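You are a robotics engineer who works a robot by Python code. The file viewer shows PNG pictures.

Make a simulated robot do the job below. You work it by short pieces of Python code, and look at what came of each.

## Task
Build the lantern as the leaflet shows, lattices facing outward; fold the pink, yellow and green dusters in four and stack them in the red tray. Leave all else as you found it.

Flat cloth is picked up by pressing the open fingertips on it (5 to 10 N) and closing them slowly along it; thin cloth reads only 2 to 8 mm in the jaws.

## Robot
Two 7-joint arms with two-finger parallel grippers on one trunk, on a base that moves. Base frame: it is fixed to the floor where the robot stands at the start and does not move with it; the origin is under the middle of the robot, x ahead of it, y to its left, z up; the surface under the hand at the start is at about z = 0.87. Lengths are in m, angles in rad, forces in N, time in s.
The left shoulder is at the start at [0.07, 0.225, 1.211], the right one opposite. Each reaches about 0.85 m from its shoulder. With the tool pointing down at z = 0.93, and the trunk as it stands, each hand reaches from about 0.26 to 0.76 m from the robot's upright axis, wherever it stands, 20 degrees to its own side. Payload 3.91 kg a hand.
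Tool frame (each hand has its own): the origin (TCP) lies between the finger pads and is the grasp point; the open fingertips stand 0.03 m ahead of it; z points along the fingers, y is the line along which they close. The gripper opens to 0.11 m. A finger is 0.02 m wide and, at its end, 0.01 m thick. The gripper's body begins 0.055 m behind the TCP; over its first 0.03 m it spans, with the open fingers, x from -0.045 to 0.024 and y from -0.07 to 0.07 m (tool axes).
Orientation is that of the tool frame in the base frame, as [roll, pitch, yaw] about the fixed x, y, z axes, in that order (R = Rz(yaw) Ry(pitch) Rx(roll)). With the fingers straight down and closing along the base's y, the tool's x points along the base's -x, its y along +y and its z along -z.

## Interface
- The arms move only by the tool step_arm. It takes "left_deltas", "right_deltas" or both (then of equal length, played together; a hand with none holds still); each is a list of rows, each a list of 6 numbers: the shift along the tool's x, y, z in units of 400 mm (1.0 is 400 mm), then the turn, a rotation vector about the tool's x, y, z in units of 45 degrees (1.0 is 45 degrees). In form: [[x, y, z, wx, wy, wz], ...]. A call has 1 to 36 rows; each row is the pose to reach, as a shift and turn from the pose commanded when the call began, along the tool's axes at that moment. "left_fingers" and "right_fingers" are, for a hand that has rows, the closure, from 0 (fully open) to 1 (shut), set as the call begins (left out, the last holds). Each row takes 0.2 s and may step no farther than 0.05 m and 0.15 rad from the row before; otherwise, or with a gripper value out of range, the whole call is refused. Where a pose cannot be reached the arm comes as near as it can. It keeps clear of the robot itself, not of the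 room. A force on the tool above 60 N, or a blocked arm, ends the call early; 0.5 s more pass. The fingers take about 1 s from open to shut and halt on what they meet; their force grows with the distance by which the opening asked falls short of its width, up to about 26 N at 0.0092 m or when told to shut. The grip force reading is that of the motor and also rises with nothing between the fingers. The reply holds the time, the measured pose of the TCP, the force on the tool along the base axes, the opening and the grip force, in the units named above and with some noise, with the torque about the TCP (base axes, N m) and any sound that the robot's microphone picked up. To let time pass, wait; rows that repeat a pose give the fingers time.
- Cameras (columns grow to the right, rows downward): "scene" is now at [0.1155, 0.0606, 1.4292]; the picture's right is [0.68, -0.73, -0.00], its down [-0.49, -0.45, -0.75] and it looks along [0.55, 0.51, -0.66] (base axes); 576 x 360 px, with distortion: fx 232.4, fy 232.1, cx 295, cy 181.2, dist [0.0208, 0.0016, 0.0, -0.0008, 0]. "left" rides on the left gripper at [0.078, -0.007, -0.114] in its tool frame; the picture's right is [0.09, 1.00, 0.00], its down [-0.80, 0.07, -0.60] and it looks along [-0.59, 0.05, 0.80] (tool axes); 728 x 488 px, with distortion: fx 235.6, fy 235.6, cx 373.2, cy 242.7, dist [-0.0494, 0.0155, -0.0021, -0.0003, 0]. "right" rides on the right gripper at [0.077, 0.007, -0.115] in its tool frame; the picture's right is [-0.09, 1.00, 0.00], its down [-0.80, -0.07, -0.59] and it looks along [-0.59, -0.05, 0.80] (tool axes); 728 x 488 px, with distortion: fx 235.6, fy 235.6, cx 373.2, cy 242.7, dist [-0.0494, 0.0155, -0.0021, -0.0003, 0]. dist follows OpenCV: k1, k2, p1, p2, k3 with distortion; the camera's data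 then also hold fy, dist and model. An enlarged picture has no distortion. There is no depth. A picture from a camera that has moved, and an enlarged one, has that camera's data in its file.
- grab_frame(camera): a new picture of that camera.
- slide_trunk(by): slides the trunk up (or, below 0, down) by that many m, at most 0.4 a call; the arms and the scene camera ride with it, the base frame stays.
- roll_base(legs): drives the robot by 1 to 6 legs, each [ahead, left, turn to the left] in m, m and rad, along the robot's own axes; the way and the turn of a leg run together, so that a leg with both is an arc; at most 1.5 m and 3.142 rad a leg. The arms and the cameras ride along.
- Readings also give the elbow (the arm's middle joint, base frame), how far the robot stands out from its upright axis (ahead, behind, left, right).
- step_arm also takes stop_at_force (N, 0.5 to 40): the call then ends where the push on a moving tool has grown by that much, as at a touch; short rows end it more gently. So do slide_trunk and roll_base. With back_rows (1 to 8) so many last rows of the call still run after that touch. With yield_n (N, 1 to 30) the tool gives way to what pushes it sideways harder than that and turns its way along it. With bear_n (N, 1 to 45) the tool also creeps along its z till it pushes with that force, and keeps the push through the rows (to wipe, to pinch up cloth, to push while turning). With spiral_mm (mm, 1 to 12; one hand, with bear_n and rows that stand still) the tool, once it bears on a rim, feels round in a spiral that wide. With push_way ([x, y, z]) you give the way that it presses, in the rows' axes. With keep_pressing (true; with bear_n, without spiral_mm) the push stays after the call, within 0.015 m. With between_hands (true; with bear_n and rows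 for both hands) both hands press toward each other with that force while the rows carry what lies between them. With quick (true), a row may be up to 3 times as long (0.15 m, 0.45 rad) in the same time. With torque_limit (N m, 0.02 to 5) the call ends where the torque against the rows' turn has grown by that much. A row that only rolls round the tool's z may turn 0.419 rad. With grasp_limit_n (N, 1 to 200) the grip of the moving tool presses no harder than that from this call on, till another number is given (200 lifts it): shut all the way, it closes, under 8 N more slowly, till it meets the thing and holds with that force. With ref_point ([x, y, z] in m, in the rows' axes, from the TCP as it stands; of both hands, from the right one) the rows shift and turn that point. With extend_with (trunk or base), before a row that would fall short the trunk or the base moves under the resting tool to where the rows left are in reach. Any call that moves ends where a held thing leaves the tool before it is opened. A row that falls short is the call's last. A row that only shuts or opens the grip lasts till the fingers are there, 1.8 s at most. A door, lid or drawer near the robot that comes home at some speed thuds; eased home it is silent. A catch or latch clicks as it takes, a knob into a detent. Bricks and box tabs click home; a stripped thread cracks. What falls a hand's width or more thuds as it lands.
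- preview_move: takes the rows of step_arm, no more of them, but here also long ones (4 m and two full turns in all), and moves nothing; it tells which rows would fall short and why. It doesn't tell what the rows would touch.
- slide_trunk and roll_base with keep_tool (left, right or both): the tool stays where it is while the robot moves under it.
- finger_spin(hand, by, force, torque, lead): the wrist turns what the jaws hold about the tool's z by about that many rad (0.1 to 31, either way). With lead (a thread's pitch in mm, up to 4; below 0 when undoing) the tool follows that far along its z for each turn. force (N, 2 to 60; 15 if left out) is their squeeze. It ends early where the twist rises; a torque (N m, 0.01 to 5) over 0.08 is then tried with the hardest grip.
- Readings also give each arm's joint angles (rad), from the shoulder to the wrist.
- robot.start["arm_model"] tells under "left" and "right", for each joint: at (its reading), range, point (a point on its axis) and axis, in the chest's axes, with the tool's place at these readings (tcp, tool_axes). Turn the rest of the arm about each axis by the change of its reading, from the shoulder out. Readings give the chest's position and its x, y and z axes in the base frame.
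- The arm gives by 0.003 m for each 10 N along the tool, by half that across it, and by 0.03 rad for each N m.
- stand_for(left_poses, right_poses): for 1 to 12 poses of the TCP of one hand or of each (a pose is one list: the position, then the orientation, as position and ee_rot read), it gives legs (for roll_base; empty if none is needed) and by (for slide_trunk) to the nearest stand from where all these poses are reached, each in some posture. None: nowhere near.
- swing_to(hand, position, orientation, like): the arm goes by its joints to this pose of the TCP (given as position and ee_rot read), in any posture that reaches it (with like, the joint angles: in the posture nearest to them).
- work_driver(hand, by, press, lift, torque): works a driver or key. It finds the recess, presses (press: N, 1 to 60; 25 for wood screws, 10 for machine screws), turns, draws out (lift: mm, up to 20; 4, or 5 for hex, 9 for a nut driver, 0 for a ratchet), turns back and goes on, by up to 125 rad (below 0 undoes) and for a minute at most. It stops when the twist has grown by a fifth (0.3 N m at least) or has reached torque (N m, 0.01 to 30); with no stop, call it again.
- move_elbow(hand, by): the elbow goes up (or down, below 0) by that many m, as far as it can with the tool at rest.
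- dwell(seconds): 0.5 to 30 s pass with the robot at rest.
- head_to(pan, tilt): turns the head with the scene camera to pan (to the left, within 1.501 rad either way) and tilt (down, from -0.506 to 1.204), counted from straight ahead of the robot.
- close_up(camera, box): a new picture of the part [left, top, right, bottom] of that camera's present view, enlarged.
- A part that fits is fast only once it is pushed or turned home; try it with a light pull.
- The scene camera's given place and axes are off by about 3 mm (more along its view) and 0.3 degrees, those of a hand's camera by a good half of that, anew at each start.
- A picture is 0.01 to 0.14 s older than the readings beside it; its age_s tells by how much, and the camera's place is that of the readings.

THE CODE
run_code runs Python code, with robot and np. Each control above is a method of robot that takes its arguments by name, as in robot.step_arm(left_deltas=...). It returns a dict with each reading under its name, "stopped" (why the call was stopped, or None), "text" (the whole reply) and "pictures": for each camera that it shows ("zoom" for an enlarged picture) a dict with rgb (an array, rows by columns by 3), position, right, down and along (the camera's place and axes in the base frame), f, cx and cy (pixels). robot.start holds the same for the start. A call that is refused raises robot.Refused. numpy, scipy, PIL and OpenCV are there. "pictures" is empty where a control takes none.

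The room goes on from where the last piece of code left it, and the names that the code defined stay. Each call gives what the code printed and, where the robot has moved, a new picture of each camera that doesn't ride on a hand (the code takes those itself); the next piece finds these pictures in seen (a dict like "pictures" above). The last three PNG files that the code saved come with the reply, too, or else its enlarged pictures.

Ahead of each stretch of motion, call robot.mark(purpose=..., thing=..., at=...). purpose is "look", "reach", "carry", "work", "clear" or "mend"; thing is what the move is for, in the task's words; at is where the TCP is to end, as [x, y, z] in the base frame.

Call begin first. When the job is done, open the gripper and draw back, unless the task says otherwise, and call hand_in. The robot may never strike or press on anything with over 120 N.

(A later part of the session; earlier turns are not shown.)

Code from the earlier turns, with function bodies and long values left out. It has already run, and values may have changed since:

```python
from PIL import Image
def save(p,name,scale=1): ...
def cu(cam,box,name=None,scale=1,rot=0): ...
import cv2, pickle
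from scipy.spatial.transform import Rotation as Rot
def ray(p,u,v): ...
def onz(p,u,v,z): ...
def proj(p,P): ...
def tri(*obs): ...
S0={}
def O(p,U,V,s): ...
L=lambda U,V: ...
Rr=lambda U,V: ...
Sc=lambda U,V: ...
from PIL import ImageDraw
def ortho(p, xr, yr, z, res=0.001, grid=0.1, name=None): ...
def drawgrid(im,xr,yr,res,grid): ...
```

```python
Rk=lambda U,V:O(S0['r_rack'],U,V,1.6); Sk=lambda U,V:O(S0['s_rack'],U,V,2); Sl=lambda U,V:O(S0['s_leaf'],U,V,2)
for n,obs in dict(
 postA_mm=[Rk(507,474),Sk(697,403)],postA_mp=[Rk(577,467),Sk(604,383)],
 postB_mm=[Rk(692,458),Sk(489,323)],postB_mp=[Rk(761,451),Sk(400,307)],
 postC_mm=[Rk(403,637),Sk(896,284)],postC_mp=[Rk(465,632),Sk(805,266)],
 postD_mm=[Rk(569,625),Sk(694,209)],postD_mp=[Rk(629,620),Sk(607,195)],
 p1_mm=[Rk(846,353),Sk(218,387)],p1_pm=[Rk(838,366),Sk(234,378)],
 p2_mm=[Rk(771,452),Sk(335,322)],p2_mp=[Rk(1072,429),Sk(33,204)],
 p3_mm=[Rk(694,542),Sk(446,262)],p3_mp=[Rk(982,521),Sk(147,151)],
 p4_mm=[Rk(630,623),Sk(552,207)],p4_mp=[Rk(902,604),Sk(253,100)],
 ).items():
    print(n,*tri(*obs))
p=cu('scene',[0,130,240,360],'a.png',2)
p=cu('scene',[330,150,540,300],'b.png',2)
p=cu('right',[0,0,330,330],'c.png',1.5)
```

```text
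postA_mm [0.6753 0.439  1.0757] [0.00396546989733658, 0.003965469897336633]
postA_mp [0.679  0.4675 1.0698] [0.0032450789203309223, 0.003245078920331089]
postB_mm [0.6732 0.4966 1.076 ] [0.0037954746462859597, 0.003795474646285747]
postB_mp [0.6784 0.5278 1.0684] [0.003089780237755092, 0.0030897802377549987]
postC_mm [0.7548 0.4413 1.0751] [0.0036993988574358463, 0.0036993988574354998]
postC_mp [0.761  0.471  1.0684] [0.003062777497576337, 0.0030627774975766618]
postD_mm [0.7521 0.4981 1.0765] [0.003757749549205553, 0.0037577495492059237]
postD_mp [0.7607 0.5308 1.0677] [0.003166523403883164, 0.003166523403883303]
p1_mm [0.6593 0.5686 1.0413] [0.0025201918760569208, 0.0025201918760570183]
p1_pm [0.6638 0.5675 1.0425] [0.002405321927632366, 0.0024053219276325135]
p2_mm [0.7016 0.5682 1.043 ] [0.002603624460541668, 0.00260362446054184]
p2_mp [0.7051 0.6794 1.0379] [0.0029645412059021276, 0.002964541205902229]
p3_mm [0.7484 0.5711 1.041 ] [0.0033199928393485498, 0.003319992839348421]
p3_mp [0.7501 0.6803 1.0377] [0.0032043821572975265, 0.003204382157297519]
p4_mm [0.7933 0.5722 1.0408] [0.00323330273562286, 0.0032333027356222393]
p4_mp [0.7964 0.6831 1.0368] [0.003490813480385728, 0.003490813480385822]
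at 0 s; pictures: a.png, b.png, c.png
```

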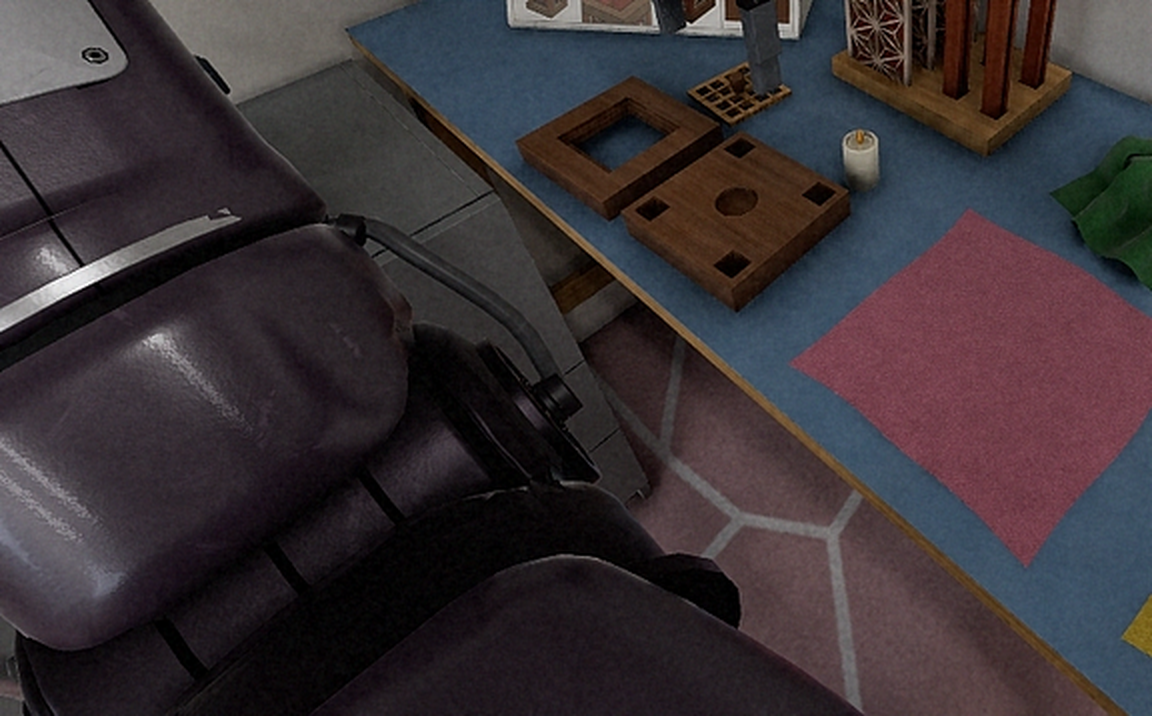

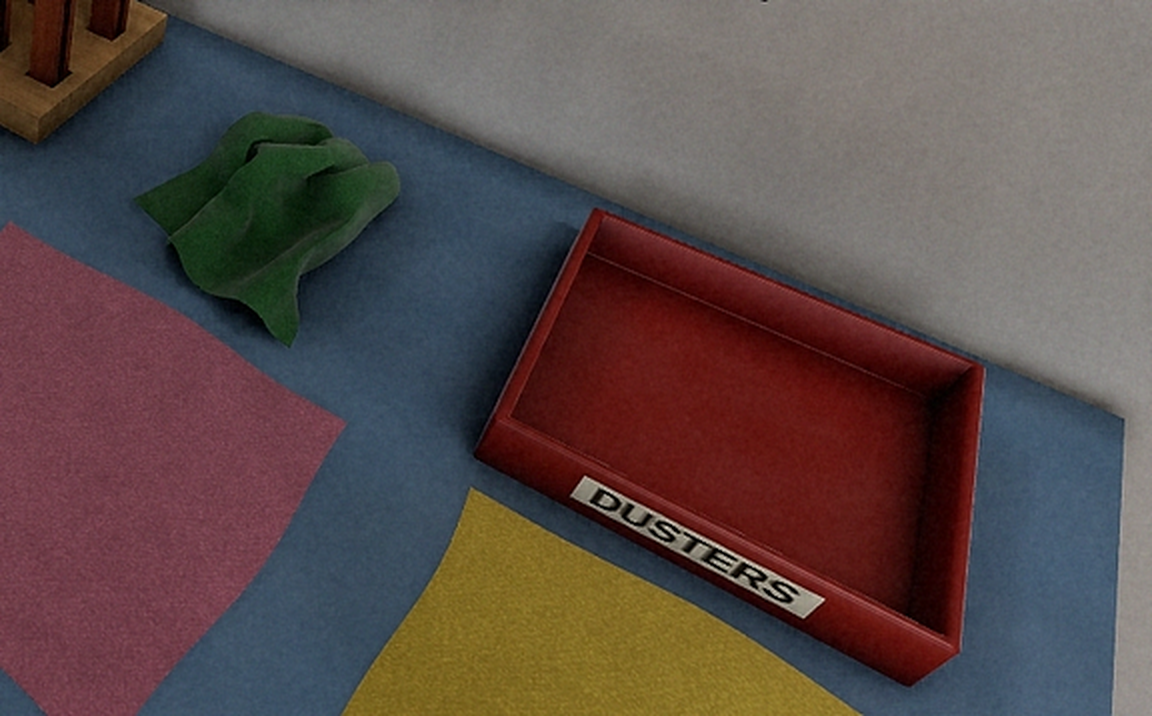

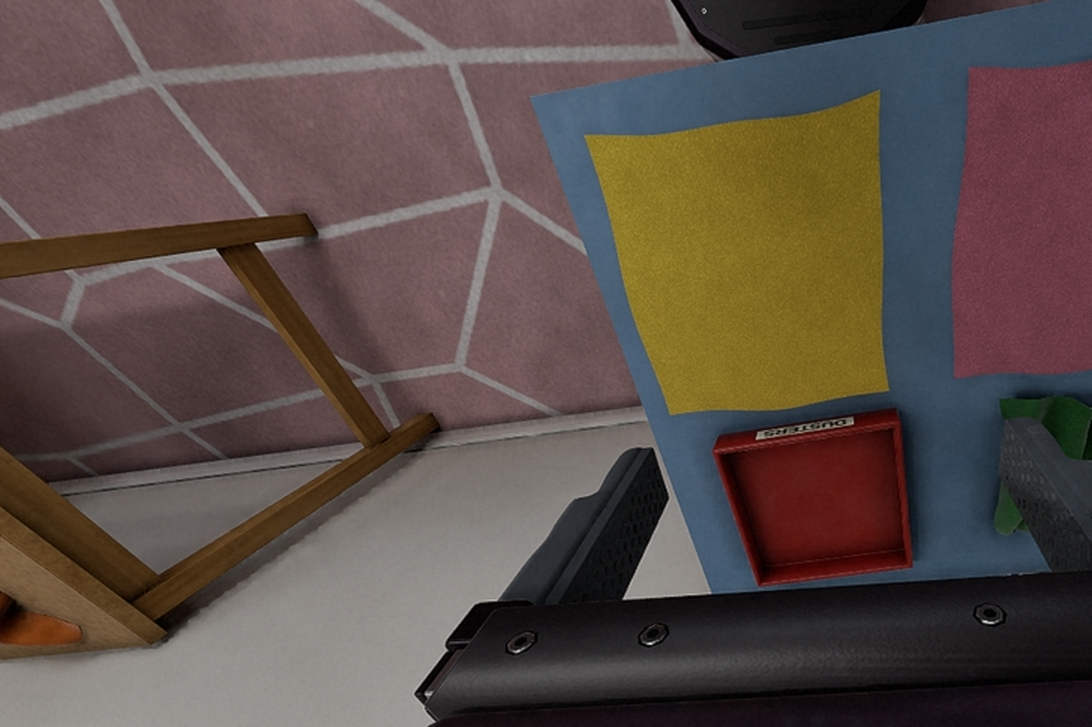

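```python
pc=p
for U,V in [(100,490),(300,464),(500,441),(640,423)]: print('floor/wall',onz(*O(pc,U,V,1.5),0.0))
for U,V in [(531,96),(709,592),(1040,2)]: print('table',onz(*O(pc,U,V,1.5),0.87))
pa=cu('scene',[0,130,240,360])
for U,V in [(650,490),(632,503)]: print('cab floor',onz(*O(pa,U,V,2),0.0))
o,w=ray(*O(pa,497,194,2)); 
c=onz(*O(pa,650,490,2),0.0)
print('cab top', o+w*(c[1]-o[1])/w[1])
print('table corner',onz(*O(pa,346,29,2),0.87))
AM=robot.start['arm_model']
def fk(hand,q,full=False):
    m=AM[hand]; R=np.eye(3); t=np.zeros(3); pts=[];axs=[]
    for i in range(7):
        a=np.array(m['axis'][i]); a=a/np.linalg.norm(a); pt=np.array(m['point'][i])
        pts.append(R@pt+t); axs.append(R@a)
        Ri=Rot.from_rotvec(a*(q[i]-m['at'][i])).as_matrix()
        t=t+R@(pt-Ri@pt); R=R@Ri
    T=np.array(m['tool_axes']).T
    u,_,vt=np.linalg.svd(T); T=u@vt
    P=R@np.array(m['tcp'])+t
    if full: return P,R@T,np.array(pts),np.array(axs)
    return P,R@T
print(fk('left',AM['left']['at'],True))
print(fk('left',np.zeros(7),True))
print(fk('right',np.zeros(7),True))
```

```text
floor/wall [ 1.0157 -2.4399  0.    ]
floor/wall [ 0.9834 -1.7151  0.    ]
floor/wall [ 0.9629 -1.0449  0.    ]
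floor/wall [ 0.9433 -0.5977  0.    ]
table [ 0.3021 -0.2189  0.87  ]
table [ 0.8549 -0.1994  0.87  ]
table [0.2849 0.1849 0.87  ]
cab floor [0.2383 0.8674 0.    ]
cab floor [0.2008 0.8708 0.    ]
cab top [0.2403 0.8674 0.8044]
table corner [0.2294 1.2801 0.87  ]
(array([ 0.3591,  0.4889, -0.0673]), array([[-1.    , -0.0002,  0.005 ],
       [-0.0002,  1.    ,  0.0034],
       [-0.005 ,  0.0034, -1.    ]]), array([[0.0664, 0.1523, 0.0007],
       [0.0664, 0.2223, 0.0009],
       [0.0597, 0.2838, 0.0662],
       [0.0637, 0.4302, 0.2181],
       [0.3462, 0.4372, 0.1762],
       [0.3582, 0.4882, 0.1227],
       [0.3585, 0.4884, 0.0677]]), array([[ 0.    , -1.    , -0.0022],
       [ 0.9947, -0.0002,  0.1031],
       [ 0.0751, -0.6837, -0.7259],
       [-0.1196,  0.7165, -0.6872],
       [-0.1571, -0.6971, -0.6995],
       [-0.9746,  0.2238, -0.0041],
       [-0.005 , -0.0034,  1.    ]]))
(array([ 0.0689,  0.2243, -0.849 ]), array([[-1.    , -0.    ,  0.0029],
       [-0.    ,  1.    ,  0.0023],
       [-0.0029,  0.0023, -1.    ]]), array([[ 0.0664,  0.1523,  0.0007],
       [ 0.0664,  0.2223,  0.0009],
       [ 0.0667,  0.2225, -0.0891],
       [ 0.0873,  0.2229, -0.299 ],
       [ 0.0682,  0.2236, -0.5841],
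       [ 0.0684,  0.2238, -0.659 ],
       [ 0.0686,  0.2239, -0.714 ]]), array([[ 0.    , -1.    , -0.0022],
       [ 1.    ,  0.    ,  0.0029],
       [-0.0029, -0.0022,  1.    ],
       [ 0.    , -1.    , -0.0022],
       [ 1.    , -0.    ,  0.003 ],
       [-0.    , -1.    , -0.0023],
       [-0.0029, -0.0023,  1.    ]]))
(array([ 0.0688, -0.2259, -0.8501]), array([[-1.    ,  0.0002,  0.0029],
       [ 0.0003,  1.    ,  0.0021],
       [-0.0029,  0.0021, -1.    ]]), array([[ 0.0664, -0.1577,  0.    ],
       [ 0.0664, -0.2277, -0.0002],
       [ 0.0667, -0.2275, -0.0902],
       [ 0.0873, -0.227 , -0.3002],
       [ 0.0682, -0.2264, -0.5852],
       [ 0.0683, -0.2262, -0.6601],
       [ 0.0685, -0.2261, -0.7151]]), array([[ 0.    , -1.    , -0.0022],
       [-1.    ,  0.    , -0.0029],
       [ 0.0029,  0.0021, -1.    ],
       [-0.0001, -1.    , -0.002 ],
       [-1.    ,  0.0002, -0.0029],
       [-0.0002, -1.    , -0.0021],
       [ 0.0029,  0.0021, -1.    ]]))
at 0 s; pictures: 020_zoom.png
```

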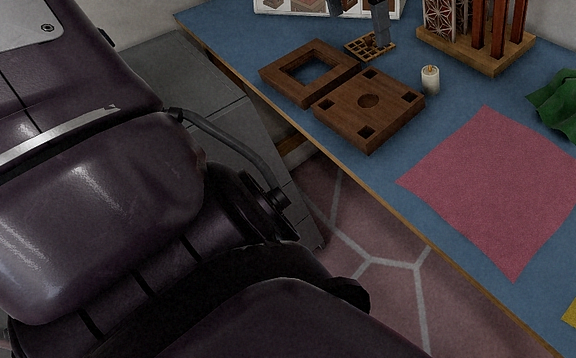

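```python
import time
def rodr(a,t):
    K=np.array([[0,-a[2],a[1]],[a[2],0,-a[0]],[-a[1],a[0],0]]); return np.eye(3)+np.sin(t)*K+(1-np.cos(t))*K@K
KM={}
for h in ['left','right']:
    P,T,pts,axs=fk(h,np.zeros(7),True); KM[h]=(P,T,pts,axs,np.array(AM[h]['range']))
def fkb(h,Q):
    P0,T0,pts,axs,_=KM[h]; n=len(Q)
    R=np.tile(np.eye(3),(n,1,1)); t=np.zeros((n,3)); PP=[];AA=[]
    for i in range(7):
        a=axs[i]; K=np.array([[0,-a[2],a[1]],[a[2],0,-a[0]],[-a[1],a[0],0]])
        PP.append(R@pts[i]+t); AA.append(R@a)
        Ri=np.eye(3)+np.sin(Q[:,i])[:,None,None]*K+(1-np.cos(Q[:,i]))[:,None,None]*(K@K)
        t=t+np.einsum('nij,nj->ni',R,pts[i]-Ri@pts[i]); R=R@Ri
    return R@P0+t,R@T0,np.stack(PP,1),np.stack(AA,1)
def ikb(h,Pt,Rt,Q,it=60,marg=0.0):
    rg=KM[h][4]; lo=rg[:,0]+marg; hi=rg[:,1]-marg; Q=np.clip(Q.copy(),lo,hi)
    for k in range(it):
        P,R,PP,AA=fkb(h,Q)
        e=np.concatenate([Pt-P,0.3*Rot.from_matrix(Rt@R.transpose(0,2,1)).as_rotvec()],1)
        J=np.concatenate([np.cross(AA,P[:,None]-PP),0.3*AA],2).transpose(0,2,1)
        def step(J): return np.einsum('nji,nj->ni',J,np.linalg.solve(J@J.transpose(0,2,1)+2e-4*np.eye(6),e[...,None])[...,0])
        dq=step(J)
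        blk=((Q<=lo+1e-6)&(dq<0))|((Q>=hi-1e-6)&(dq>0))
        dq=step(J*(~blk)[:,None,:])
        m=np.abs(dq).max(1,keepdims=True); dq*=np.minimum(1,0.4/np.maximum(m,1e-9))
        Q=np.clip(Q+dq,lo,hi)
    P,R,PP,AA=fkb(h,Q)
    e=np.linalg.norm(np.concatenate([Pt-P,0.3*Rot.from_matrix(Rt@R.transpose(0,2,1)).as_rotvec()],1),axis=1)
    return Q,e,PP
def Rz(a): return Rot.from_euler('z',a).as_matrix()
RD=np.diag([-1.,1,-1])
def Rdown(deg): return Rz(np.radians(deg))@RD   # deg=0: camera toward the robot, fingers close along y
rng=np.random.default_rng(0)
def reach(h,stand,poses,ns=12,marg=0.08):
    x,y,hd,z=stand; C=Rz(hd); c=np.array([x,y,z])
    Pt=np.repeat(np.array([C.T@(np.array(p)-c) for p,R in poses]),ns,0); Rt=np.repeat(np.array([C.T@R for p,R in poses]),ns,0)
    rg=KM[h][4]; Q=rng.uniform(rg[:,0],rg[:,1],(len(Pt),7))
    Q,e,PP=ikb(h,Pt,Rt,Q,marg=marg)
    return e.reshape(-1,ns),Q.reshape(-1,ns,7),PP.reshape(-1,ns,7,3)
LC=np.array([0.381,0.545]); LT=np.radians(5.2)
def lan(a,b,z): return np.r_[LC+Rz(LT)[:2,:2]@np.array([a,b]),z]
poses={
 'postC':([0.77,0.455,1.06],Rdown(0)),'postD':([0.77,0.514,1.10],Rdown(0)),
 'pan4':([0.798,0.627,1.03],Rdown(90)),'pan4u':([0.798,0.627,1.08],Rdown(90)),
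 'nl':(lan(-.059,.059,1.06),Rdown(5)),'nr':(lan(-.059,-.059,1.06),Rdown(5)),'nr90':(lan(-.059,-.059,1.06),Rdown(95)),
 'near_hi':(lan(-.059,0,1.24),Rdown(95)),'near_lo':(lan(-.059,0,1.05),Rdown(95)),'r_hi':(lan(0,-.059,1.24),Rdown(5)),'l_hi':(lan(0,.059,1.24),Rdown(5)),
 'frame':([0.36,0.68,0.90],Rdown(5)),'candle':(lan(0,0,0.94),Rdown(0))}
t=time.time()
print(list(poses))
for st in [(0.0,0.35,-0.5,1.3),(0.05,0.35,-0.35,1.3),(0.1,0.3,0,1.3),(0.1,0.3,0,1.38),(0.1,0.25,0,1.3),(0.05,0.25,-0.5,1.3),(0.1,0.2,-0.3,1.3),(0.1,0.2,-0.3,1.4),(0.05,0.35,-0.35,1.38)]:
    e,Q,PP=reach('left',st,list(poses.values()),ns=20)
    print(st,np.round(e.min(1)*1000).astype(int),(e<1e-3).sum(1))
print(time.time()-t)
print(robot.stand_for(left_poses=[list(p)+list(Rot.from_matrix(R).as_euler('xyz')) for p,R in list(poses.values())[:12]]))
```

```text
['postC', 'postD', 'pan4', 'pan4u', 'nl', 'nr', 'nr90', 'near_hi', 'near_lo', 'r_hi', 'l_hi', 'frame', 'candle']
(0.0, 0.35, -0.5, 1.3) [ 0  0  0  0 73 76 70 50 80 36 21  0  0] [ 3  4  4  4  0  0  0  0  0  0  0 10 11]
(0.05, 0.35, -0.35, 1.3) [  0   0   0   0 100  84  83 114  93  47  24   0   0] [4 3 3 3 0 0 0 0 0 0 0 6 4]
(0.1, 0.3, 0, 1.3) [ 0  0  0  0 77 80 72 59 77 30  0  0  0] [ 4  2  3  5  0  0  0  0  0  0  2 13 12]
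(0.1, 0.3, 0, 1.38) [ 0  0  0  0 38 47 39 79 40 44 43  0  0] [ 4 11  1  7  0  0  0  0  0  0  0  8  9]
(0.1, 0.25, 0, 1.3) [ 0  4  0  0 49 74 74 44 70 37  0  0  0] [ 8  0  5  8  0  0  0  0  0  0  2 10  8]
(0.05, 0.25, -0.5, 1.3) [  0   0   0   0  48 100 101  44  68  42   0   0   0] [ 5  3  7  5  0  0  0  0  0  0  2 10 10]
(0.1, 0.2, -0.3, 1.3) [  0   0   0   0  37 102 100 154  61  38   0   0   0] [ 8  5  1  9  0  0  0  0  0  0  2 11 13]
(0.1, 0.2, -0.3, 1.4) [ 0  0  0  0  0 51 51 75 17 65  0  0  0] [ 9 10  6  8  6  0  0  0  0  0  9 12 10]
(0.05, 0.35, -0.35, 1.38) [  0   0   0   0  56  56  51 108  62  50  49   0   0] [ 6 10  4  5  0  0  0  0  0  0  0  9 10]
0.6695201396942139
{'stopped': None, 'text': 'legs: [[0.15, 0.075, 0.0], [0.0, 0.0, -0.524]]\nby: 0.0', 'legs': [[0.15, 0.075, 0.0], [0.0, 0.0, -0.524]], 'by': 0.0, 'pictures': {}}
at 0 s; pictures: scene
```

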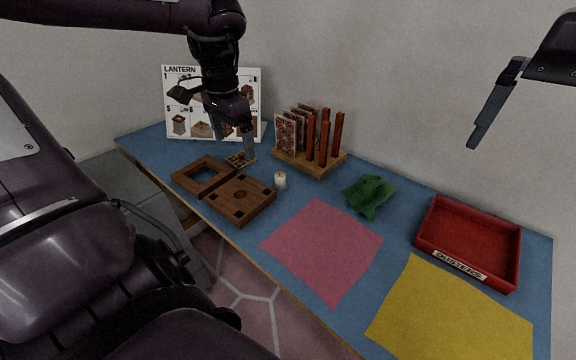

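```python
t=time.time()
rs=np.arange(0.15,0.70,0.025)
for az in [0,35,70]:
  print('az',az,np.round(rs,3))
  for dz in [0.1,0.0,-0.1,-0.2,-0.3,-0.4,-0.5]:
    ps=[([0.066+r*np.cos(np.radians(az)),0.222+r*np.sin(np.radians(az)),dz],Rdown(az)) for r in rs]
    e,Q,PP=reach('left',(0,0,0,0),ps,ns=40,marg=0.04)
    print('%5.2f'%dz,' '.join('%2d'%n for n in (e<1e-3).sum(1)))
print(time.time()-t)
```

```text
az 0 [0.15  0.175 0.2   0.225 0.25  0.275 0.3   0.325 0.35  0.375 0.4   0.425 0.45  0.475 0.5   0.525 0.55  0.575 0.6   0.625 0.65  0.675]
 0.10  0  0  0  0  0  0  0  0  0  0  0  0  0  0  0  0  0  0  0  0  0  0
 0.00  0 10  7  5 10  8  7  8  3  2  3  6  7  7  0  0  0  0  0  7  0  0
-0.10  0  0  0  0 11 12 12  7 18 10  6  7  7  3  8  6  8  0  0  5  8  0
-0.20  0  0  0  0 10  8  8  8 15 17 12  9 10  5  8  6 11  9  9  7  5  0
-0.30  0  0  0 10 12 13 11 12 10 10 12  9  4  4  4  8 12 14 19 10 14  0
-0.40 11  7 20 21 18 17 14 14 14 11 18 10 12 21 13 15 17 19 11 11  0  0
-0.50 15 19 19 15 18 21 18 16 22 20 15 17 16 22 24 20 15 14  0  0  0  0
az 35 [0.15  0.175 0.2   0.225 0.25  0.275 0.3   0.325 0.35  0.375 0.4   0.425 0.45  0.475 0.5   0.525 0.55  0.575 0.6   0.625 0.65  0.675]
 0.10  0  0  0  0  0  0  0  0  0  4  0  2  3  5  7  2  1  0  0  0  0  0
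 0.00  0  0  0  0  0  0  5  9 10  7  8 15  3  6  4  1  5  3  7 13  0  0
-0.10  0  0  0  0  5  6  6 15  9  7  9  3 12 11 11 12 11  4  6 13 12  0
-0.20  0  0  0  0  4 13 17 12  9 10  6 15 10 18 14 12 15 12 10  9  6  0
-0.30  0  0  0  8 11 12 10  9  8 11 11 18 15 17 12 13 24 19 25  2 11  0
-0.40 19 23 18 18 20 25 18 23 14 19 24 19 22 16 22 19 15 10 14 10  0  0
-0.50 17 19 18 20 17 18 23 15 21 21 18 27 20 17 16 14 14 12  0  0  0  0
az 70 [0.15  0.175 0.2   0.225 0.25  0.275 0.3   0.325 0.35  0.375 0.4   0.425 0.45  0.475 0.5   0.525 0.55  0.575 0.6   0.625 0.65  0.675]
 0.10  0  0  0  0  0  2  1  4  0  0  0  0  5  9 15 10 22 23  0  0  0  0
 0.00  0  0  0  4  3  4  4  1  7  5  7  8  7  9 11 21 19 24 27 34  0  0
-0.10  0  0  0  0  4  3  0  7  9 11  6 12  3  9 11  9 19 20 26 31 33  0
-0.20  0  0  0  0 10  9 13 13 16  7 11 14  6  7 14 22 27 26 25 36 25  0
-0.30  0  0  0 12  9  7  9 13  8  8 15  9 23 26 23 23 30 33 34 26  8  0
-0.40 16 19 23 25 29 25 31 33 34 25 30 31 32 37 34 30 25 19 13 12  0  0
-0.50 20 14 13 21 23 26 31 25 22 27 26 24 24 28 16 24 14 16  0  0  0  0
4.5404582023620605
at 0 s; pictures: none, as the robot has not moved
```

```python
def bestmarg(h,stand,poses,ns=30):
    out=np.zeros(len(poses))-1
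    for mg in [0.02,0.1,0.2,0.3]:
        e,Q,PP=reach(h,stand,poses,ns=ns,marg=mg)
        out[(e<7e-4).any(1)]=mg
    return out
def stand_of(h,S,hd,z):
    off=Rz(hd)[:2,:2]@np.array([0.066,0.225 if h=='left' else -0.225]); return (S[0]-off[0],S[1]-off[1],hd,z)
P2={'A':[0.69,0.453,1.06],'C':[0.77,0.455,1.06],'D':[0.77,0.514,1.06],'Du':[0.77,0.514,1.10],'p1':[0.663,0.623,1.03],'p2':[0.707,0.623,1.03],'p3':[0.752,0.625,1.03],'p4':[0.797,0.627,1.03],
 'nr':lan(-.059,-.059,1.09),'nl':lan(-.059,.059,1.09),'fr':lan(.059,-.059,1.09),'Nh':lan(-.059,0,1.24),'Rh':lan(0,-.059,1.24),'Fh':lan(.059,0,1.24),'Lh':lan(0,.059,1.24)}
print(' '*46,' '.join('%5s'%k for k in P2))
for h,hd in [('right',0.8),('right',1.1),('left',-0.5),('left',0)]:
  for S in [(0.18,0.30),(0.23,0.37),(0.22,0.25)]:
    for z in [1.37,1.44]:
        st=stand_of(h,S,hd,z)
        print('%5s'%h,S,np.round(st,2),' '.join('%5.2f'%m for m in bestmarg(h,st,[(p,Rdown(45)) for p in P2.values()],ns=16)))
```

```text
A     C     D    Du    p1    p2    p3    p4    nr    nl    fr    Nh    Rh    Fh    Lh
right (0.18, 0.3) [-0.03  0.41  0.8   1.37]  0.20  0.30  0.30  0.30  0.30  0.30 -1.00 -1.00  0.02 -1.00  0.30 -1.00  0.10  0.20  0.10
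right (0.18, 0.3) [-0.03  0.41  0.8   1.44]  0.30  0.30  0.30  0.30  0.30  0.30 -1.00 -1.00  0.10  0.02  0.30 -1.00  0.10  0.20  0.10
right (0.23, 0.37) [0.02 0.48 0.8  1.37]  0.30  0.20  0.20  0.20  0.20  0.20  0.30  0.30 -1.00  0.02  0.10 -1.00 -1.00  0.10 -1.00
right (0.23, 0.37) [0.02 0.48 0.8  1.44]  0.30  0.20  0.30  0.30  0.30  0.30  0.30  0.20 -1.00  0.02  0.20 -1.00 -1.00  0.10 -1.00
right (0.22, 0.25) [0.01 0.36 0.8  1.37]  0.20  0.20  0.30  0.30  0.30  0.30 -1.00 -1.00  0.02  0.10  0.20  0.10  0.02  0.20  0.02
right (0.22, 0.25) [0.01 0.36 0.8  1.44]  0.30  0.30  0.30  0.30  0.30  0.30 -1.00 -1.00 -1.00  0.02  0.30  0.10  0.02  0.10  0.02
right (0.18, 0.3) [-0.05  0.34  1.1   1.37]  0.30  0.30  0.30  0.30  0.30  0.30 -1.00 -1.00  0.02 -1.00  0.30 -1.00  0.10  0.20  0.10
right (0.18, 0.3) [-0.05  0.34  1.1   1.44]  0.30  0.30  0.30  0.30  0.30  0.30 -1.00 -1.00  0.10  0.02  0.30 -1.00  0.10  0.30  0.10
right (0.23, 0.37) [-0.    0.41  1.1   1.37]  0.30  0.30  0.20  0.30  0.30  0.30  0.30  0.30 -1.00  0.02  0.10 -1.00 -1.00  0.10 -1.00
right (0.23, 0.37) [-0.    0.41  1.1   1.44]  0.30  0.30  0.30  0.20  0.30  0.30  0.30  0.20 -1.00  0.02  0.20 -1.00 -1.00  0.10 -1.00
right (0.22, 0.25) [-0.01  0.29  1.1   1.37]  0.30  0.30  0.30  0.30  0.30  0.30 -1.00 -1.00  0.02  0.02  0.20  0.02  0.02  0.20  0.02
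right (0.22, 0.25) [-0.01  0.29  1.1   1.44]  0.30  0.30  0.30  0.30  0.30  0.30 -1.00 -1.00 -1.00  0.02  0.30  0.02  0.02  0.10  0.02
 left (0.18, 0.3) [ 0.01  0.13 -0.5   1.37]  0.30  0.30  0.30  0.30  0.30  0.30 -1.00 -1.00  0.02  0.02  0.30  0.02  0.10  0.30  0.10
 left (0.18, 0.3) [ 0.01  0.13 -0.5   1.44]  0.30  0.30  0.30  0.30  0.30  0.20 -1.00 -1.00  0.10  0.20  0.30  0.02  0.10  0.20  0.10
 left (0.23, 0.37) [ 0.06  0.2  -0.5   1.37]  0.30  0.30  0.30  0.30  0.30  0.30  0.30  0.30 -1.00  0.02  0.10 -1.00 -1.00  0.10 -1.00
 left (0.23, 0.37) [ 0.06  0.2  -0.5   1.44]  0.30  0.20  0.30  0.30  0.30  0.30  0.30 -1.00 -1.00  0.10  0.10 -1.00 -1.00  0.10  0.02
 left (0.22, 0.25) [ 0.05  0.08 -0.5   1.37]  0.20  0.30  0.30  0.30  0.30  0.30 -1.00 -1.00  0.02  0.10  0.20  0.10  0.02  0.20  0.02
 left (0.22, 0.25) [ 0.05  0.08 -0.5   1.44]  0.30  0.30  0.20  0.30  0.30  0.30 -1.00 -1.00  0.10  0.30  0.30  0.10  0.02  0.20  0.02
 left (0.18, 0.3) [0.11 0.07 0.   1.37]  0.30  0.30  0.30  0.30  0.30  0.30 -1.00 -1.00  0.02  0.30  0.20  0.02  0.10  0.20  0.10
 left (0.18, 0.3) [0.11 0.07 0.   1.44]  0.30  0.30  0.30  0.30  0.30  0.30 -1.00 -1.00  0.10  0.30  0.20  0.10  0.10  0.20  0.30
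 left (0.23, 0.37) [0.16 0.14 0.   1.37]  0.10  0.20  0.30  0.30  0.20  0.30  0.30  0.30 -1.00  0.10  0.02 -1.00 -1.00  0.10  0.10
 left (0.23, 0.37) [0.16 0.14 0.   1.44]  0.10  0.20  0.30  0.30  0.30  0.30  0.30  0.10 -1.00  0.20  0.10 -1.00 -1.00  0.10  0.10
 left (0.22, 0.25) [0.15 0.02 0.   1.37]  0.30  0.20  0.30  0.30  0.30  0.30 -1.00 -1.00  0.02  0.30  0.20  0.10  0.10  0.20  0.10
 left (0.22, 0.25) [0.15 0.02 0.   1.44]  0.30  0.30  0.30  0.30  0.30  0.30 -1.00 -1.00  0.20  0.30  0.30  0.10  0.20  0.20  0.20
at 0 s; pictures: none, as the robot has not moved
```

```python
def pl(p,R): return [float(v) for v in list(p)+list(Rot.from_matrix(R).as_euler('xyz'))]
for x in [0.80,0.84,0.88,0.92,0.96,1.0,1.05]:
    r=robot.stand_for(left_poses=[pl([x,0.25,1.1],Rdown(0))],right_poses=[pl([x,-0.15,1.1],Rdown(0))]); print(x,r['text'].replace('\n',' '))
st=(0.14,0.05,0,1.44)
for k,p in P2.items():
    for mg in [0.3,0.2,0.1,0.02]:
        e,Q,PP=reach('left',st,[(p,Rdown(0))],ns=200,marg=mg)
        ok=e[0]<7e-4
        if ok.any():
            Qs=Q[0][ok]; E=PP[0][ok][:,3]+np.array([st[0],st[1],st[3]])
            idx=np.argsort(E[:,2]); 
            print(k,mg,ok.sum())
            for i in idx[[0,len(idx)//2,-1]]: print('    ',np.round(Qs[i],2),np.round(E[i],2))
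            break
    else: print(k,'none')
```

```text
0.8 legs: [[0.225, 0.15, 0.0]] by: 0.0
0.84 legs: [[0.3, 0.15, 0.0]] by: 0.1
0.88 legs: [[0.3, 0.15, 0.0]] by: 0.0
0.92 legs: [[0.3, 0.15, 0.0]] by: 0.1
0.96 legs: [[0.3, 0.15, 0.0]] by: 0.1
1.0 legs: None by: None
1.05 legs: None by: None
A 0.3 34
     [ 1.55  0.82 -2.01  1.09 -1.17  0.19  1.88] [0.42 0.48 1.43]
     [ 1.59  0.81 -2.07  1.1  -1.14  0.23  1.91] [0.43 0.48 1.44]
     [ 1.68  0.78 -2.27  1.14 -1.03  0.32  1.99] [0.43 0.47 1.45]
C 0.3 46
     [ 0.79  0.23  0.22  0.81 -0.01 -1.63 -0.3 ] [0.43 0.34 1.25]
     [ 0.8   0.21  0.18  0.79  0.25 -1.62 -0.53] [0.43 0.34 1.25]
     [ 1.07  0.42 -0.05  0.33 -1.07 -1.3   0.7 ] [0.46 0.39 1.33]
D 0.3 43
     [ 0.9   0.32  0.25  0.6   0.   -1.54 -0.41] [0.44 0.37 1.28]
     [ 0.93  0.29  0.23  0.56  0.31 -1.52 -0.68] [0.45 0.36 1.29]
     [ 1.04  0.45  0.12  0.33 -0.69 -1.39  0.23] [0.45 0.4  1.32]
Du 0.3 40
     [ 0.89  0.32  0.25  0.72 -0.   -1.66 -0.4 ] [0.44 0.37 1.28]
     [ 0.9   0.31  0.22  0.71  0.17 -1.66 -0.55] [0.44 0.37 1.28]
     [ 1.14  0.27  0.22  0.33  0.91 -1.45 -1.24] [0.48 0.36 1.34]
p1 0.3 90
     [ 0.62  0.42  0.52  0.86 -0.01 -1.59 -0.64] [0.38 0.4  1.23]
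     [ 1.33  0.72 -2.01  0.33 -1.16  0.49  1.33] [0.43 0.46 1.38]
     [ 1.43  0.78 -2.27  0.54 -1.    0.59  1.54] [0.43 0.47 1.4 ]
p2 0.3 44
     [ 0.86  0.49  0.39  0.49 -0.01 -1.45 -0.6 ] [0.42 0.42 1.28]
     [ 0.94  0.46  0.39  0.4   0.39 -1.39 -0.97] [0.43 0.41 1.3 ]
     [ 0.93  0.58  0.28  0.33 -0.48 -1.36 -0.16] [0.42 0.44 1.31]
p3 none
p4 none
nr 0.2 77
     [ 1.59 -0.05  1.96  2.31  1.27 -0.24  2.49] [0.51 0.28 1.44]
     [ 1.53  2.14 -1.92  2.31 -1.27 -0.24  1.7 ] [0.06 0.54 1.44]
     [ 1.59 -0.05  1.96  2.31  1.27 -0.24  2.49] [0.51 0.28 1.44]
nl 0.3 82
     [ 1.69  0.35  1.92  1.97  1.17 -0.04  2.42] [0.48 0.39 1.47]
     [ 0.6   2.13 -1.43  2.02 -0.73  0.14  1.55] [0.13 0.54 1.56]
     [2.66 0.74 2.06 2.05 0.13 0.24 1.96] [0.31 0.49 1.62]
fr 0.3 54
     [ 0.7   1.72 -1.11  2.04 -1.17 -0.07  1.91] [0.2  0.57 1.47]
     [ 0.21  1.8  -0.7   2.06 -1.04 -0.02  1.95] [0.21 0.57 1.5 ]
     [-0.42  2.25 -0.45  2.11 -0.48  0.15  2.18] [0.3  0.51 1.6 ]
Nh 0.2 35
     [2.03 0.04 1.53 2.31 1.27 0.35 2.31] [0.47 0.3  1.57]
     [2.04 0.03 1.54 2.31 1.25 0.35 2.3 ] [0.47 0.3  1.58]
     [2.09 0.03 1.56 2.31 1.2  0.37 2.29] [0.47 0.3  1.59]
Rh 0.1 78
     [ 1.95 -0.25  1.59  2.34  1.37  0.32  2.59] [0.48 0.22 1.55]
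     [ 0.66  2.24 -0.77  2.36 -1.2   0.37  1.98] [0.11 0.52 1.59]
     [2.86 0.05 2.21 2.41 0.22 0.52 2.33] [0.3  0.3  1.73]
Fh 0.3 71
     [ 0.38  2.16 -0.62  2.04 -1.17  0.41  1.83] [0.16 0.53 1.59]
     [ 2.13 -0.06  1.79  2.04  1.14  0.42  2.7 ] [0.46 0.27 1.6 ]
     [2.67 0.15 2.17 2.1  0.38 0.61 2.42] [0.35 0.33 1.7 ]
Lh 0.3 71
     [2.12 0.15 1.67 2.   1.17 0.42 2.5 ] [0.46 0.34 1.59]
     [ 0.61  2.26 -0.93  2.   -1.15  0.42  1.59] [0.11 0.51 1.6 ]
     [2.67 0.26 1.96 2.07 0.42 0.61 2.22] [0.34 0.37 1.69]
at 0 s; pictures: scene
```

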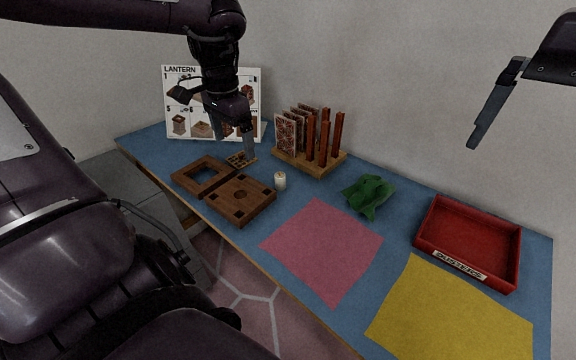

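```python
from scipy.spatial.transform import Slerp
ST=dict(robot.start)
def upd(r):
    for k,v in r.items():
        if k not in('pictures','text'): ST[k]=v
    return r
def pose(h): return np.array(ST[h+'_position'],float),Rot.from_euler('xyz',ST[h+'_ee_rot']).as_matrix()
def yawof(R):
    v=-R[:,0]; return np.degrees(np.arctan2(v[1],v[0]))
def brief(r,hs=('left',)):
    print('t',r.get('clock'),'stopped:',r.get('stopped'))
    for h in hs:
        P,R=pose(h)
        print(' ',h,P,'yaw %.2f'%yawof(R),'z',R[:,2],'F',ST[h+'_contact_force'],'T',ST[h+'_ft_torque'],'open',ST[h+'_opening'],'grip',ST[h+'_grasp_force'],'q',np.round(ST[h+'_joint angles'],2))
    known=('clock','left_','right_','trunk travel','robot x','stands out','chest','head pan')
    for l in r['text'].split('\n'):
        if not l.startswith(known): print('  >',l)
def dense(P0,R0,wps,blend=0.03):
    Ps=[np.array(P0,float)]+[np.array(w[0],float) for w in wps]; Rs=[R0]+[w[1] for w in wps]
    pts=[Ps[0]];qs=[Rot.from_matrix(Rs[0]).as_quat()]
    for i in range(len(wps)):
        a=Rot.from_matrix(Rs[i]); rv=(a.inv()*Rot.from_matrix(Rs[i+1])).as_rotvec()
        n=max(1,int(np.ceil(max(np.linalg.norm(Ps[i+1]-Ps[i]),np.linalg.norm(rv)/3)/0.001)))
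        for t in np.arange(1,n+1)/n:
            pts.append(Ps[i]+t*(Ps[i+1]-Ps[i])); q=(a*Rot.from_rotvec(rv*t)).as_quat()
            qs.append(q if q@qs[-1]>0 else -q)
    X=np.concatenate([np.array(pts),np.array(qs)],1)
    k=int(blend/0.001)
    if k>0 and len(wps)>1:
        cs=np.concatenate([np.zeros((1,7)),np.cumsum(X,0)]); Y=X.copy()
        for i in range(len(X)):
            w=min(k,i,len(X)-1-i); Y[i]=(cs[i+w+1]-cs[i-w])/(2*w+1)
        X=Y
    return X[:,:3],Rot.from_quat(X[:,3:])
def plan(P0,R0,wps,v=0.045,w=0.14,blend=0.03,acc=0.018,n=None,vend=0.0):
    Pd,Rd=dense(P0,R0,wps,blend)
    ds=np.maximum(np.linalg.norm(np.diff(Pd,axis=0),axis=1)/v,(Rd[:-1].inv()*Rd[1:]).magnitude()/w)+1e-9
    s=np.r_[0,np.cumsum(ds)]; a=max(acc/v,0.3)
    sm=(s[1:]+s[:-1])/2
    sp=np.minimum(1,np.minimum(np.sqrt(2*a*sm+0.02),np.sqrt(2*a*(s[-1]-sm)+0.02)))
    T=np.r_[0,np.cumsum(ds/sp)]
    N=max(1,int(np.ceil(T[-1]))) if n is None else n
    idx=np.interp(np.arange(1,N+1)*T[-1]/N,T,np.arange(len(T)))
    Pn=np.stack([np.interp(idx,np.arange(len(T)),Pd[:,j]) for j in range(3)],1)
    Rn=Slerp(np.arange(len(T)),Rd)(np.clip(idx,0,len(T)-1)).as_matrix()
    return Pn,Rn
def torows(P0,R0,Pn,Rn):
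    return [[float(x) for x in np.r_[R0.T@(P-P0)/0.4,Rot.from_matrix(R0.T@R).as_rotvec()/(np.pi/4)]] for P,R in zip(Pn,Rn)]
def fing(op): return float(np.clip(1-op/0.11,0,1))
def go(h,wps,op=None,v=0.045,w=0.14,blend=0.03,hold=0,preview=False,quiet=False,**kw):
    P0,R0=pose(h); Pn,Rn=plan(P0,R0,wps,v,w,blend)
    rows=torows(P0,R0,Pn,Rn); rows+= [rows[-1]]*hold
    if preview:
        r=robot.preview_move(**{h+'_deltas':rows[:36]}); print(len(rows),'rows:',r['text']); return r
    assert len(rows)<=36,len(rows)
    a={h+'_deltas':rows}
    if op is not None: a[h+'_fingers']=fing(op)
    r=upd(robot.step_arm(**a,**kw))
    if not quiet: brief(r,(h,))
    return r
def grip(h,op,n=1,**kw):
    r=upd(robot.step_arm(**{h+'_deltas':[[0.]*6]*n,h+'_fingers':fing(op)},**kw)); brief(r,(h,)); return r
def frame(cam):
    p=robot.grab_frame(camera=cam)['pictures'][cam]; p['cam']=cam; return p
def zoom(cam,P,half,name=None,scale=1.6):
    p0=frame(cam); H,W=p0['rgb'].shape[:2]
    uv=proj(p0,P); c=(uv.min(0)+uv.max(0))/2; hw=max(half,(uv[:,0].ptp() if hasattr(uv[:,0],'ptp') else np.ptp(uv[:,0]))/2*1.15,np.ptp(uv[:,1])/2*1.15*W/H); hh=hw*H/W
    c[0]=np.clip(c[0],hw,W-hw); c[1]=np.clip(c[1],hh,H-hh)
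    p=cu(cam,[max(0,c[0]-hw),max(0,c[1]-hh),min(W,c[0]+hw),min(H,c[1]+hh)],name,scale); p['cam']=cam
    return p
for k in S0: S0[k]['cam']={'l':'left','r':'right','s':'scene'}[k[0]]
S0['l_candle']=cu('left',[315,180,435,260],'a.png',1.6);S0['l_candle']['cam']='left'
S0['l_frame']=cu('left',[450,70,660,260],'b.png',1.6);S0['l_frame']['cam']='left'
for U,V in [(531,353),(612,428),(515,516),(451,440)]: print(onz(*L(U,V),0.9))
```

```text
[0.3596 0.5406 0.9   ]
[0.3762 0.5655 0.9   ]
[0.4019 0.5435 0.9   ]
[0.3831 0.5229 0.9   ]
at 0 s; pictures: a.png, b.png
```

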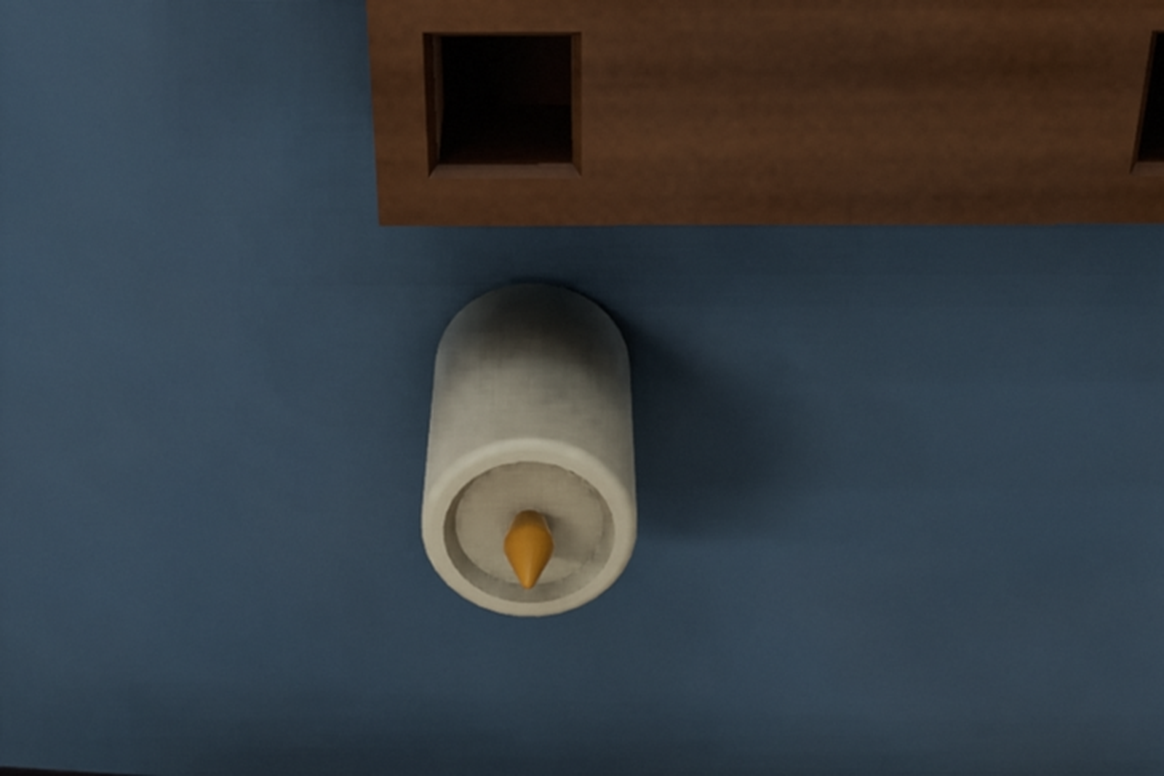

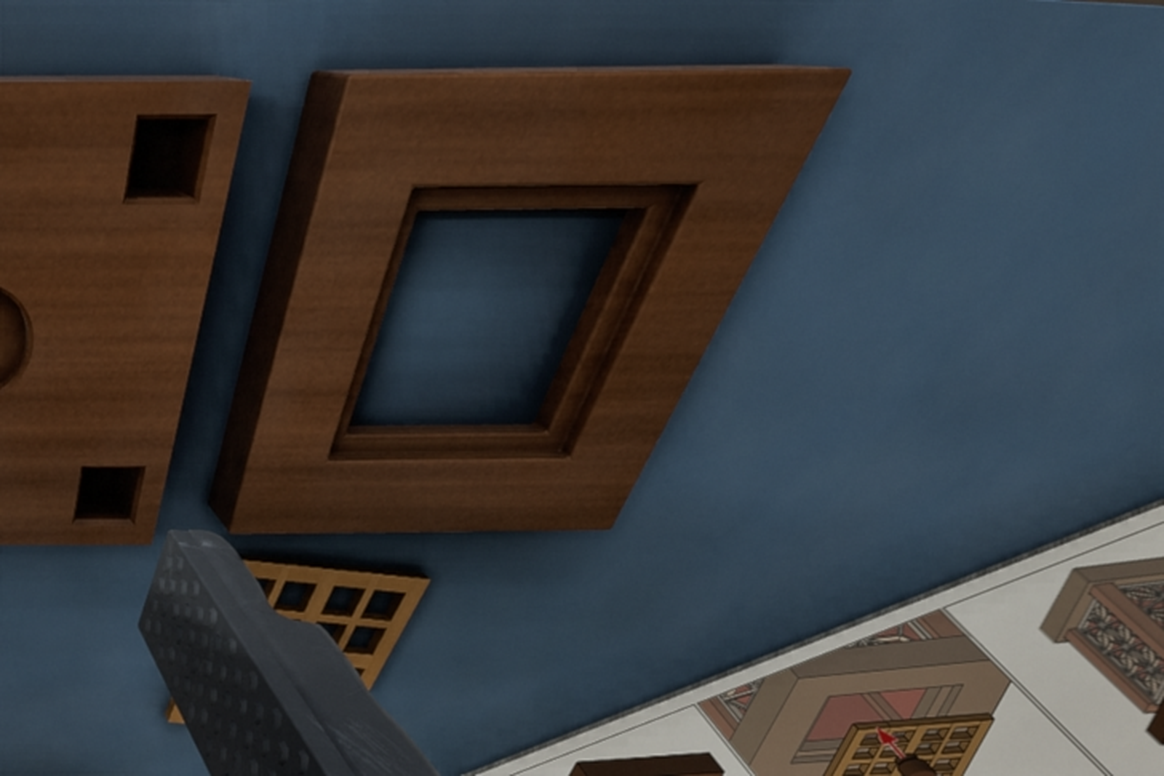

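```python
C=lambda U,V:O(S0['l_candle'],U,V,1.6)
print('bottom near',onz(*C(533,282),0.87))
for z in [0.915,0.92,0.925]:
    a=[onz(*C(U,V),z) for U,V in [(422,527),(637,527),(530,437),(528,617)]]
    print(z,np.mean(a,0),np.linalg.norm(a[0]-a[1]),np.linalg.norm(a[2]-a[3]),a[2])
print(tri(C(528,589),Rr(602,685)),tri(C(528,589),Sc(976,67)))
go('left',[([0.512,0.505,1.0],Rdown(-90))],preview=True);
```

```text
bottom near [0.4938 0.4992 0.87  ]
0.915 [0.5194 0.5012 0.915 ] 0.038676241139404904 0.0392229266772129 [0.5001 0.4998 0.915 ]
0.92 [0.516 0.501 0.92 ] 0.03810444573521507 0.038643048991269406 [0.497  0.4996 0.92  ]
0.925 [0.5125 0.5008 0.925 ] 0.03753265033102517 0.03806317130532602 [0.4938 0.4994 0.925 ]
(array([0.5162, 0.5014, 0.9406]), [0.0015437141711635806, 0.0015437141711636803]) (array([0.5098, 0.5005, 0.9489]), [0.0011914076786396096, 0.0011914076786395818])
14 rows: every row is in reach
at 0 s; pictures: scene
```

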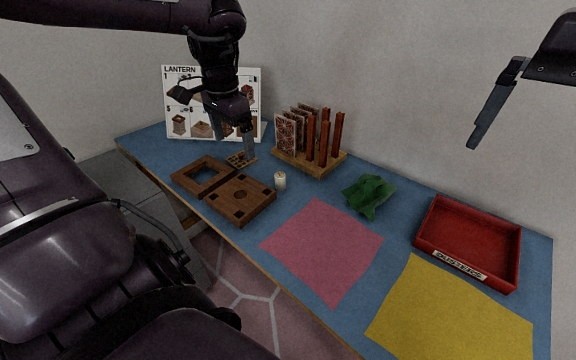

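```python
robot.mark(purpose='reach',thing='candle',at=[0.5125,0.501,0.928])
r=go('left',[([0.5125,0.501,1.0],Rdown(-90))],op=0.062)
S1={}
S1['left']=frame('left'); save(S1['left'],'a.png',1.5)
S1['leaf']=cu('scene',[150,55,280,150],'b.png',2)
S1['base']=zoom('left',[lan(a,b,0.9) for a in(-.08,.08) for b in (-.08,.08)],60,'c.png')
```

```text
t 4.0 stopped: None
  left [0.5114 0.4996 1.0015] yaw -89.87 z [ 0.0036  0.002  -1.    ] F [-0.6, 0.8, 0.6] T [0.23, -0.02, 0.12] open 0.0621 grip 0.0 q [-0.69  2.4   0.1   1.4  -0.88  0.72  0.45]
  > left joints allow a turn about the tool's z of: [3.665, -2.793]
at 4 s; pictures: scene, a.png, b.png, c.png
```

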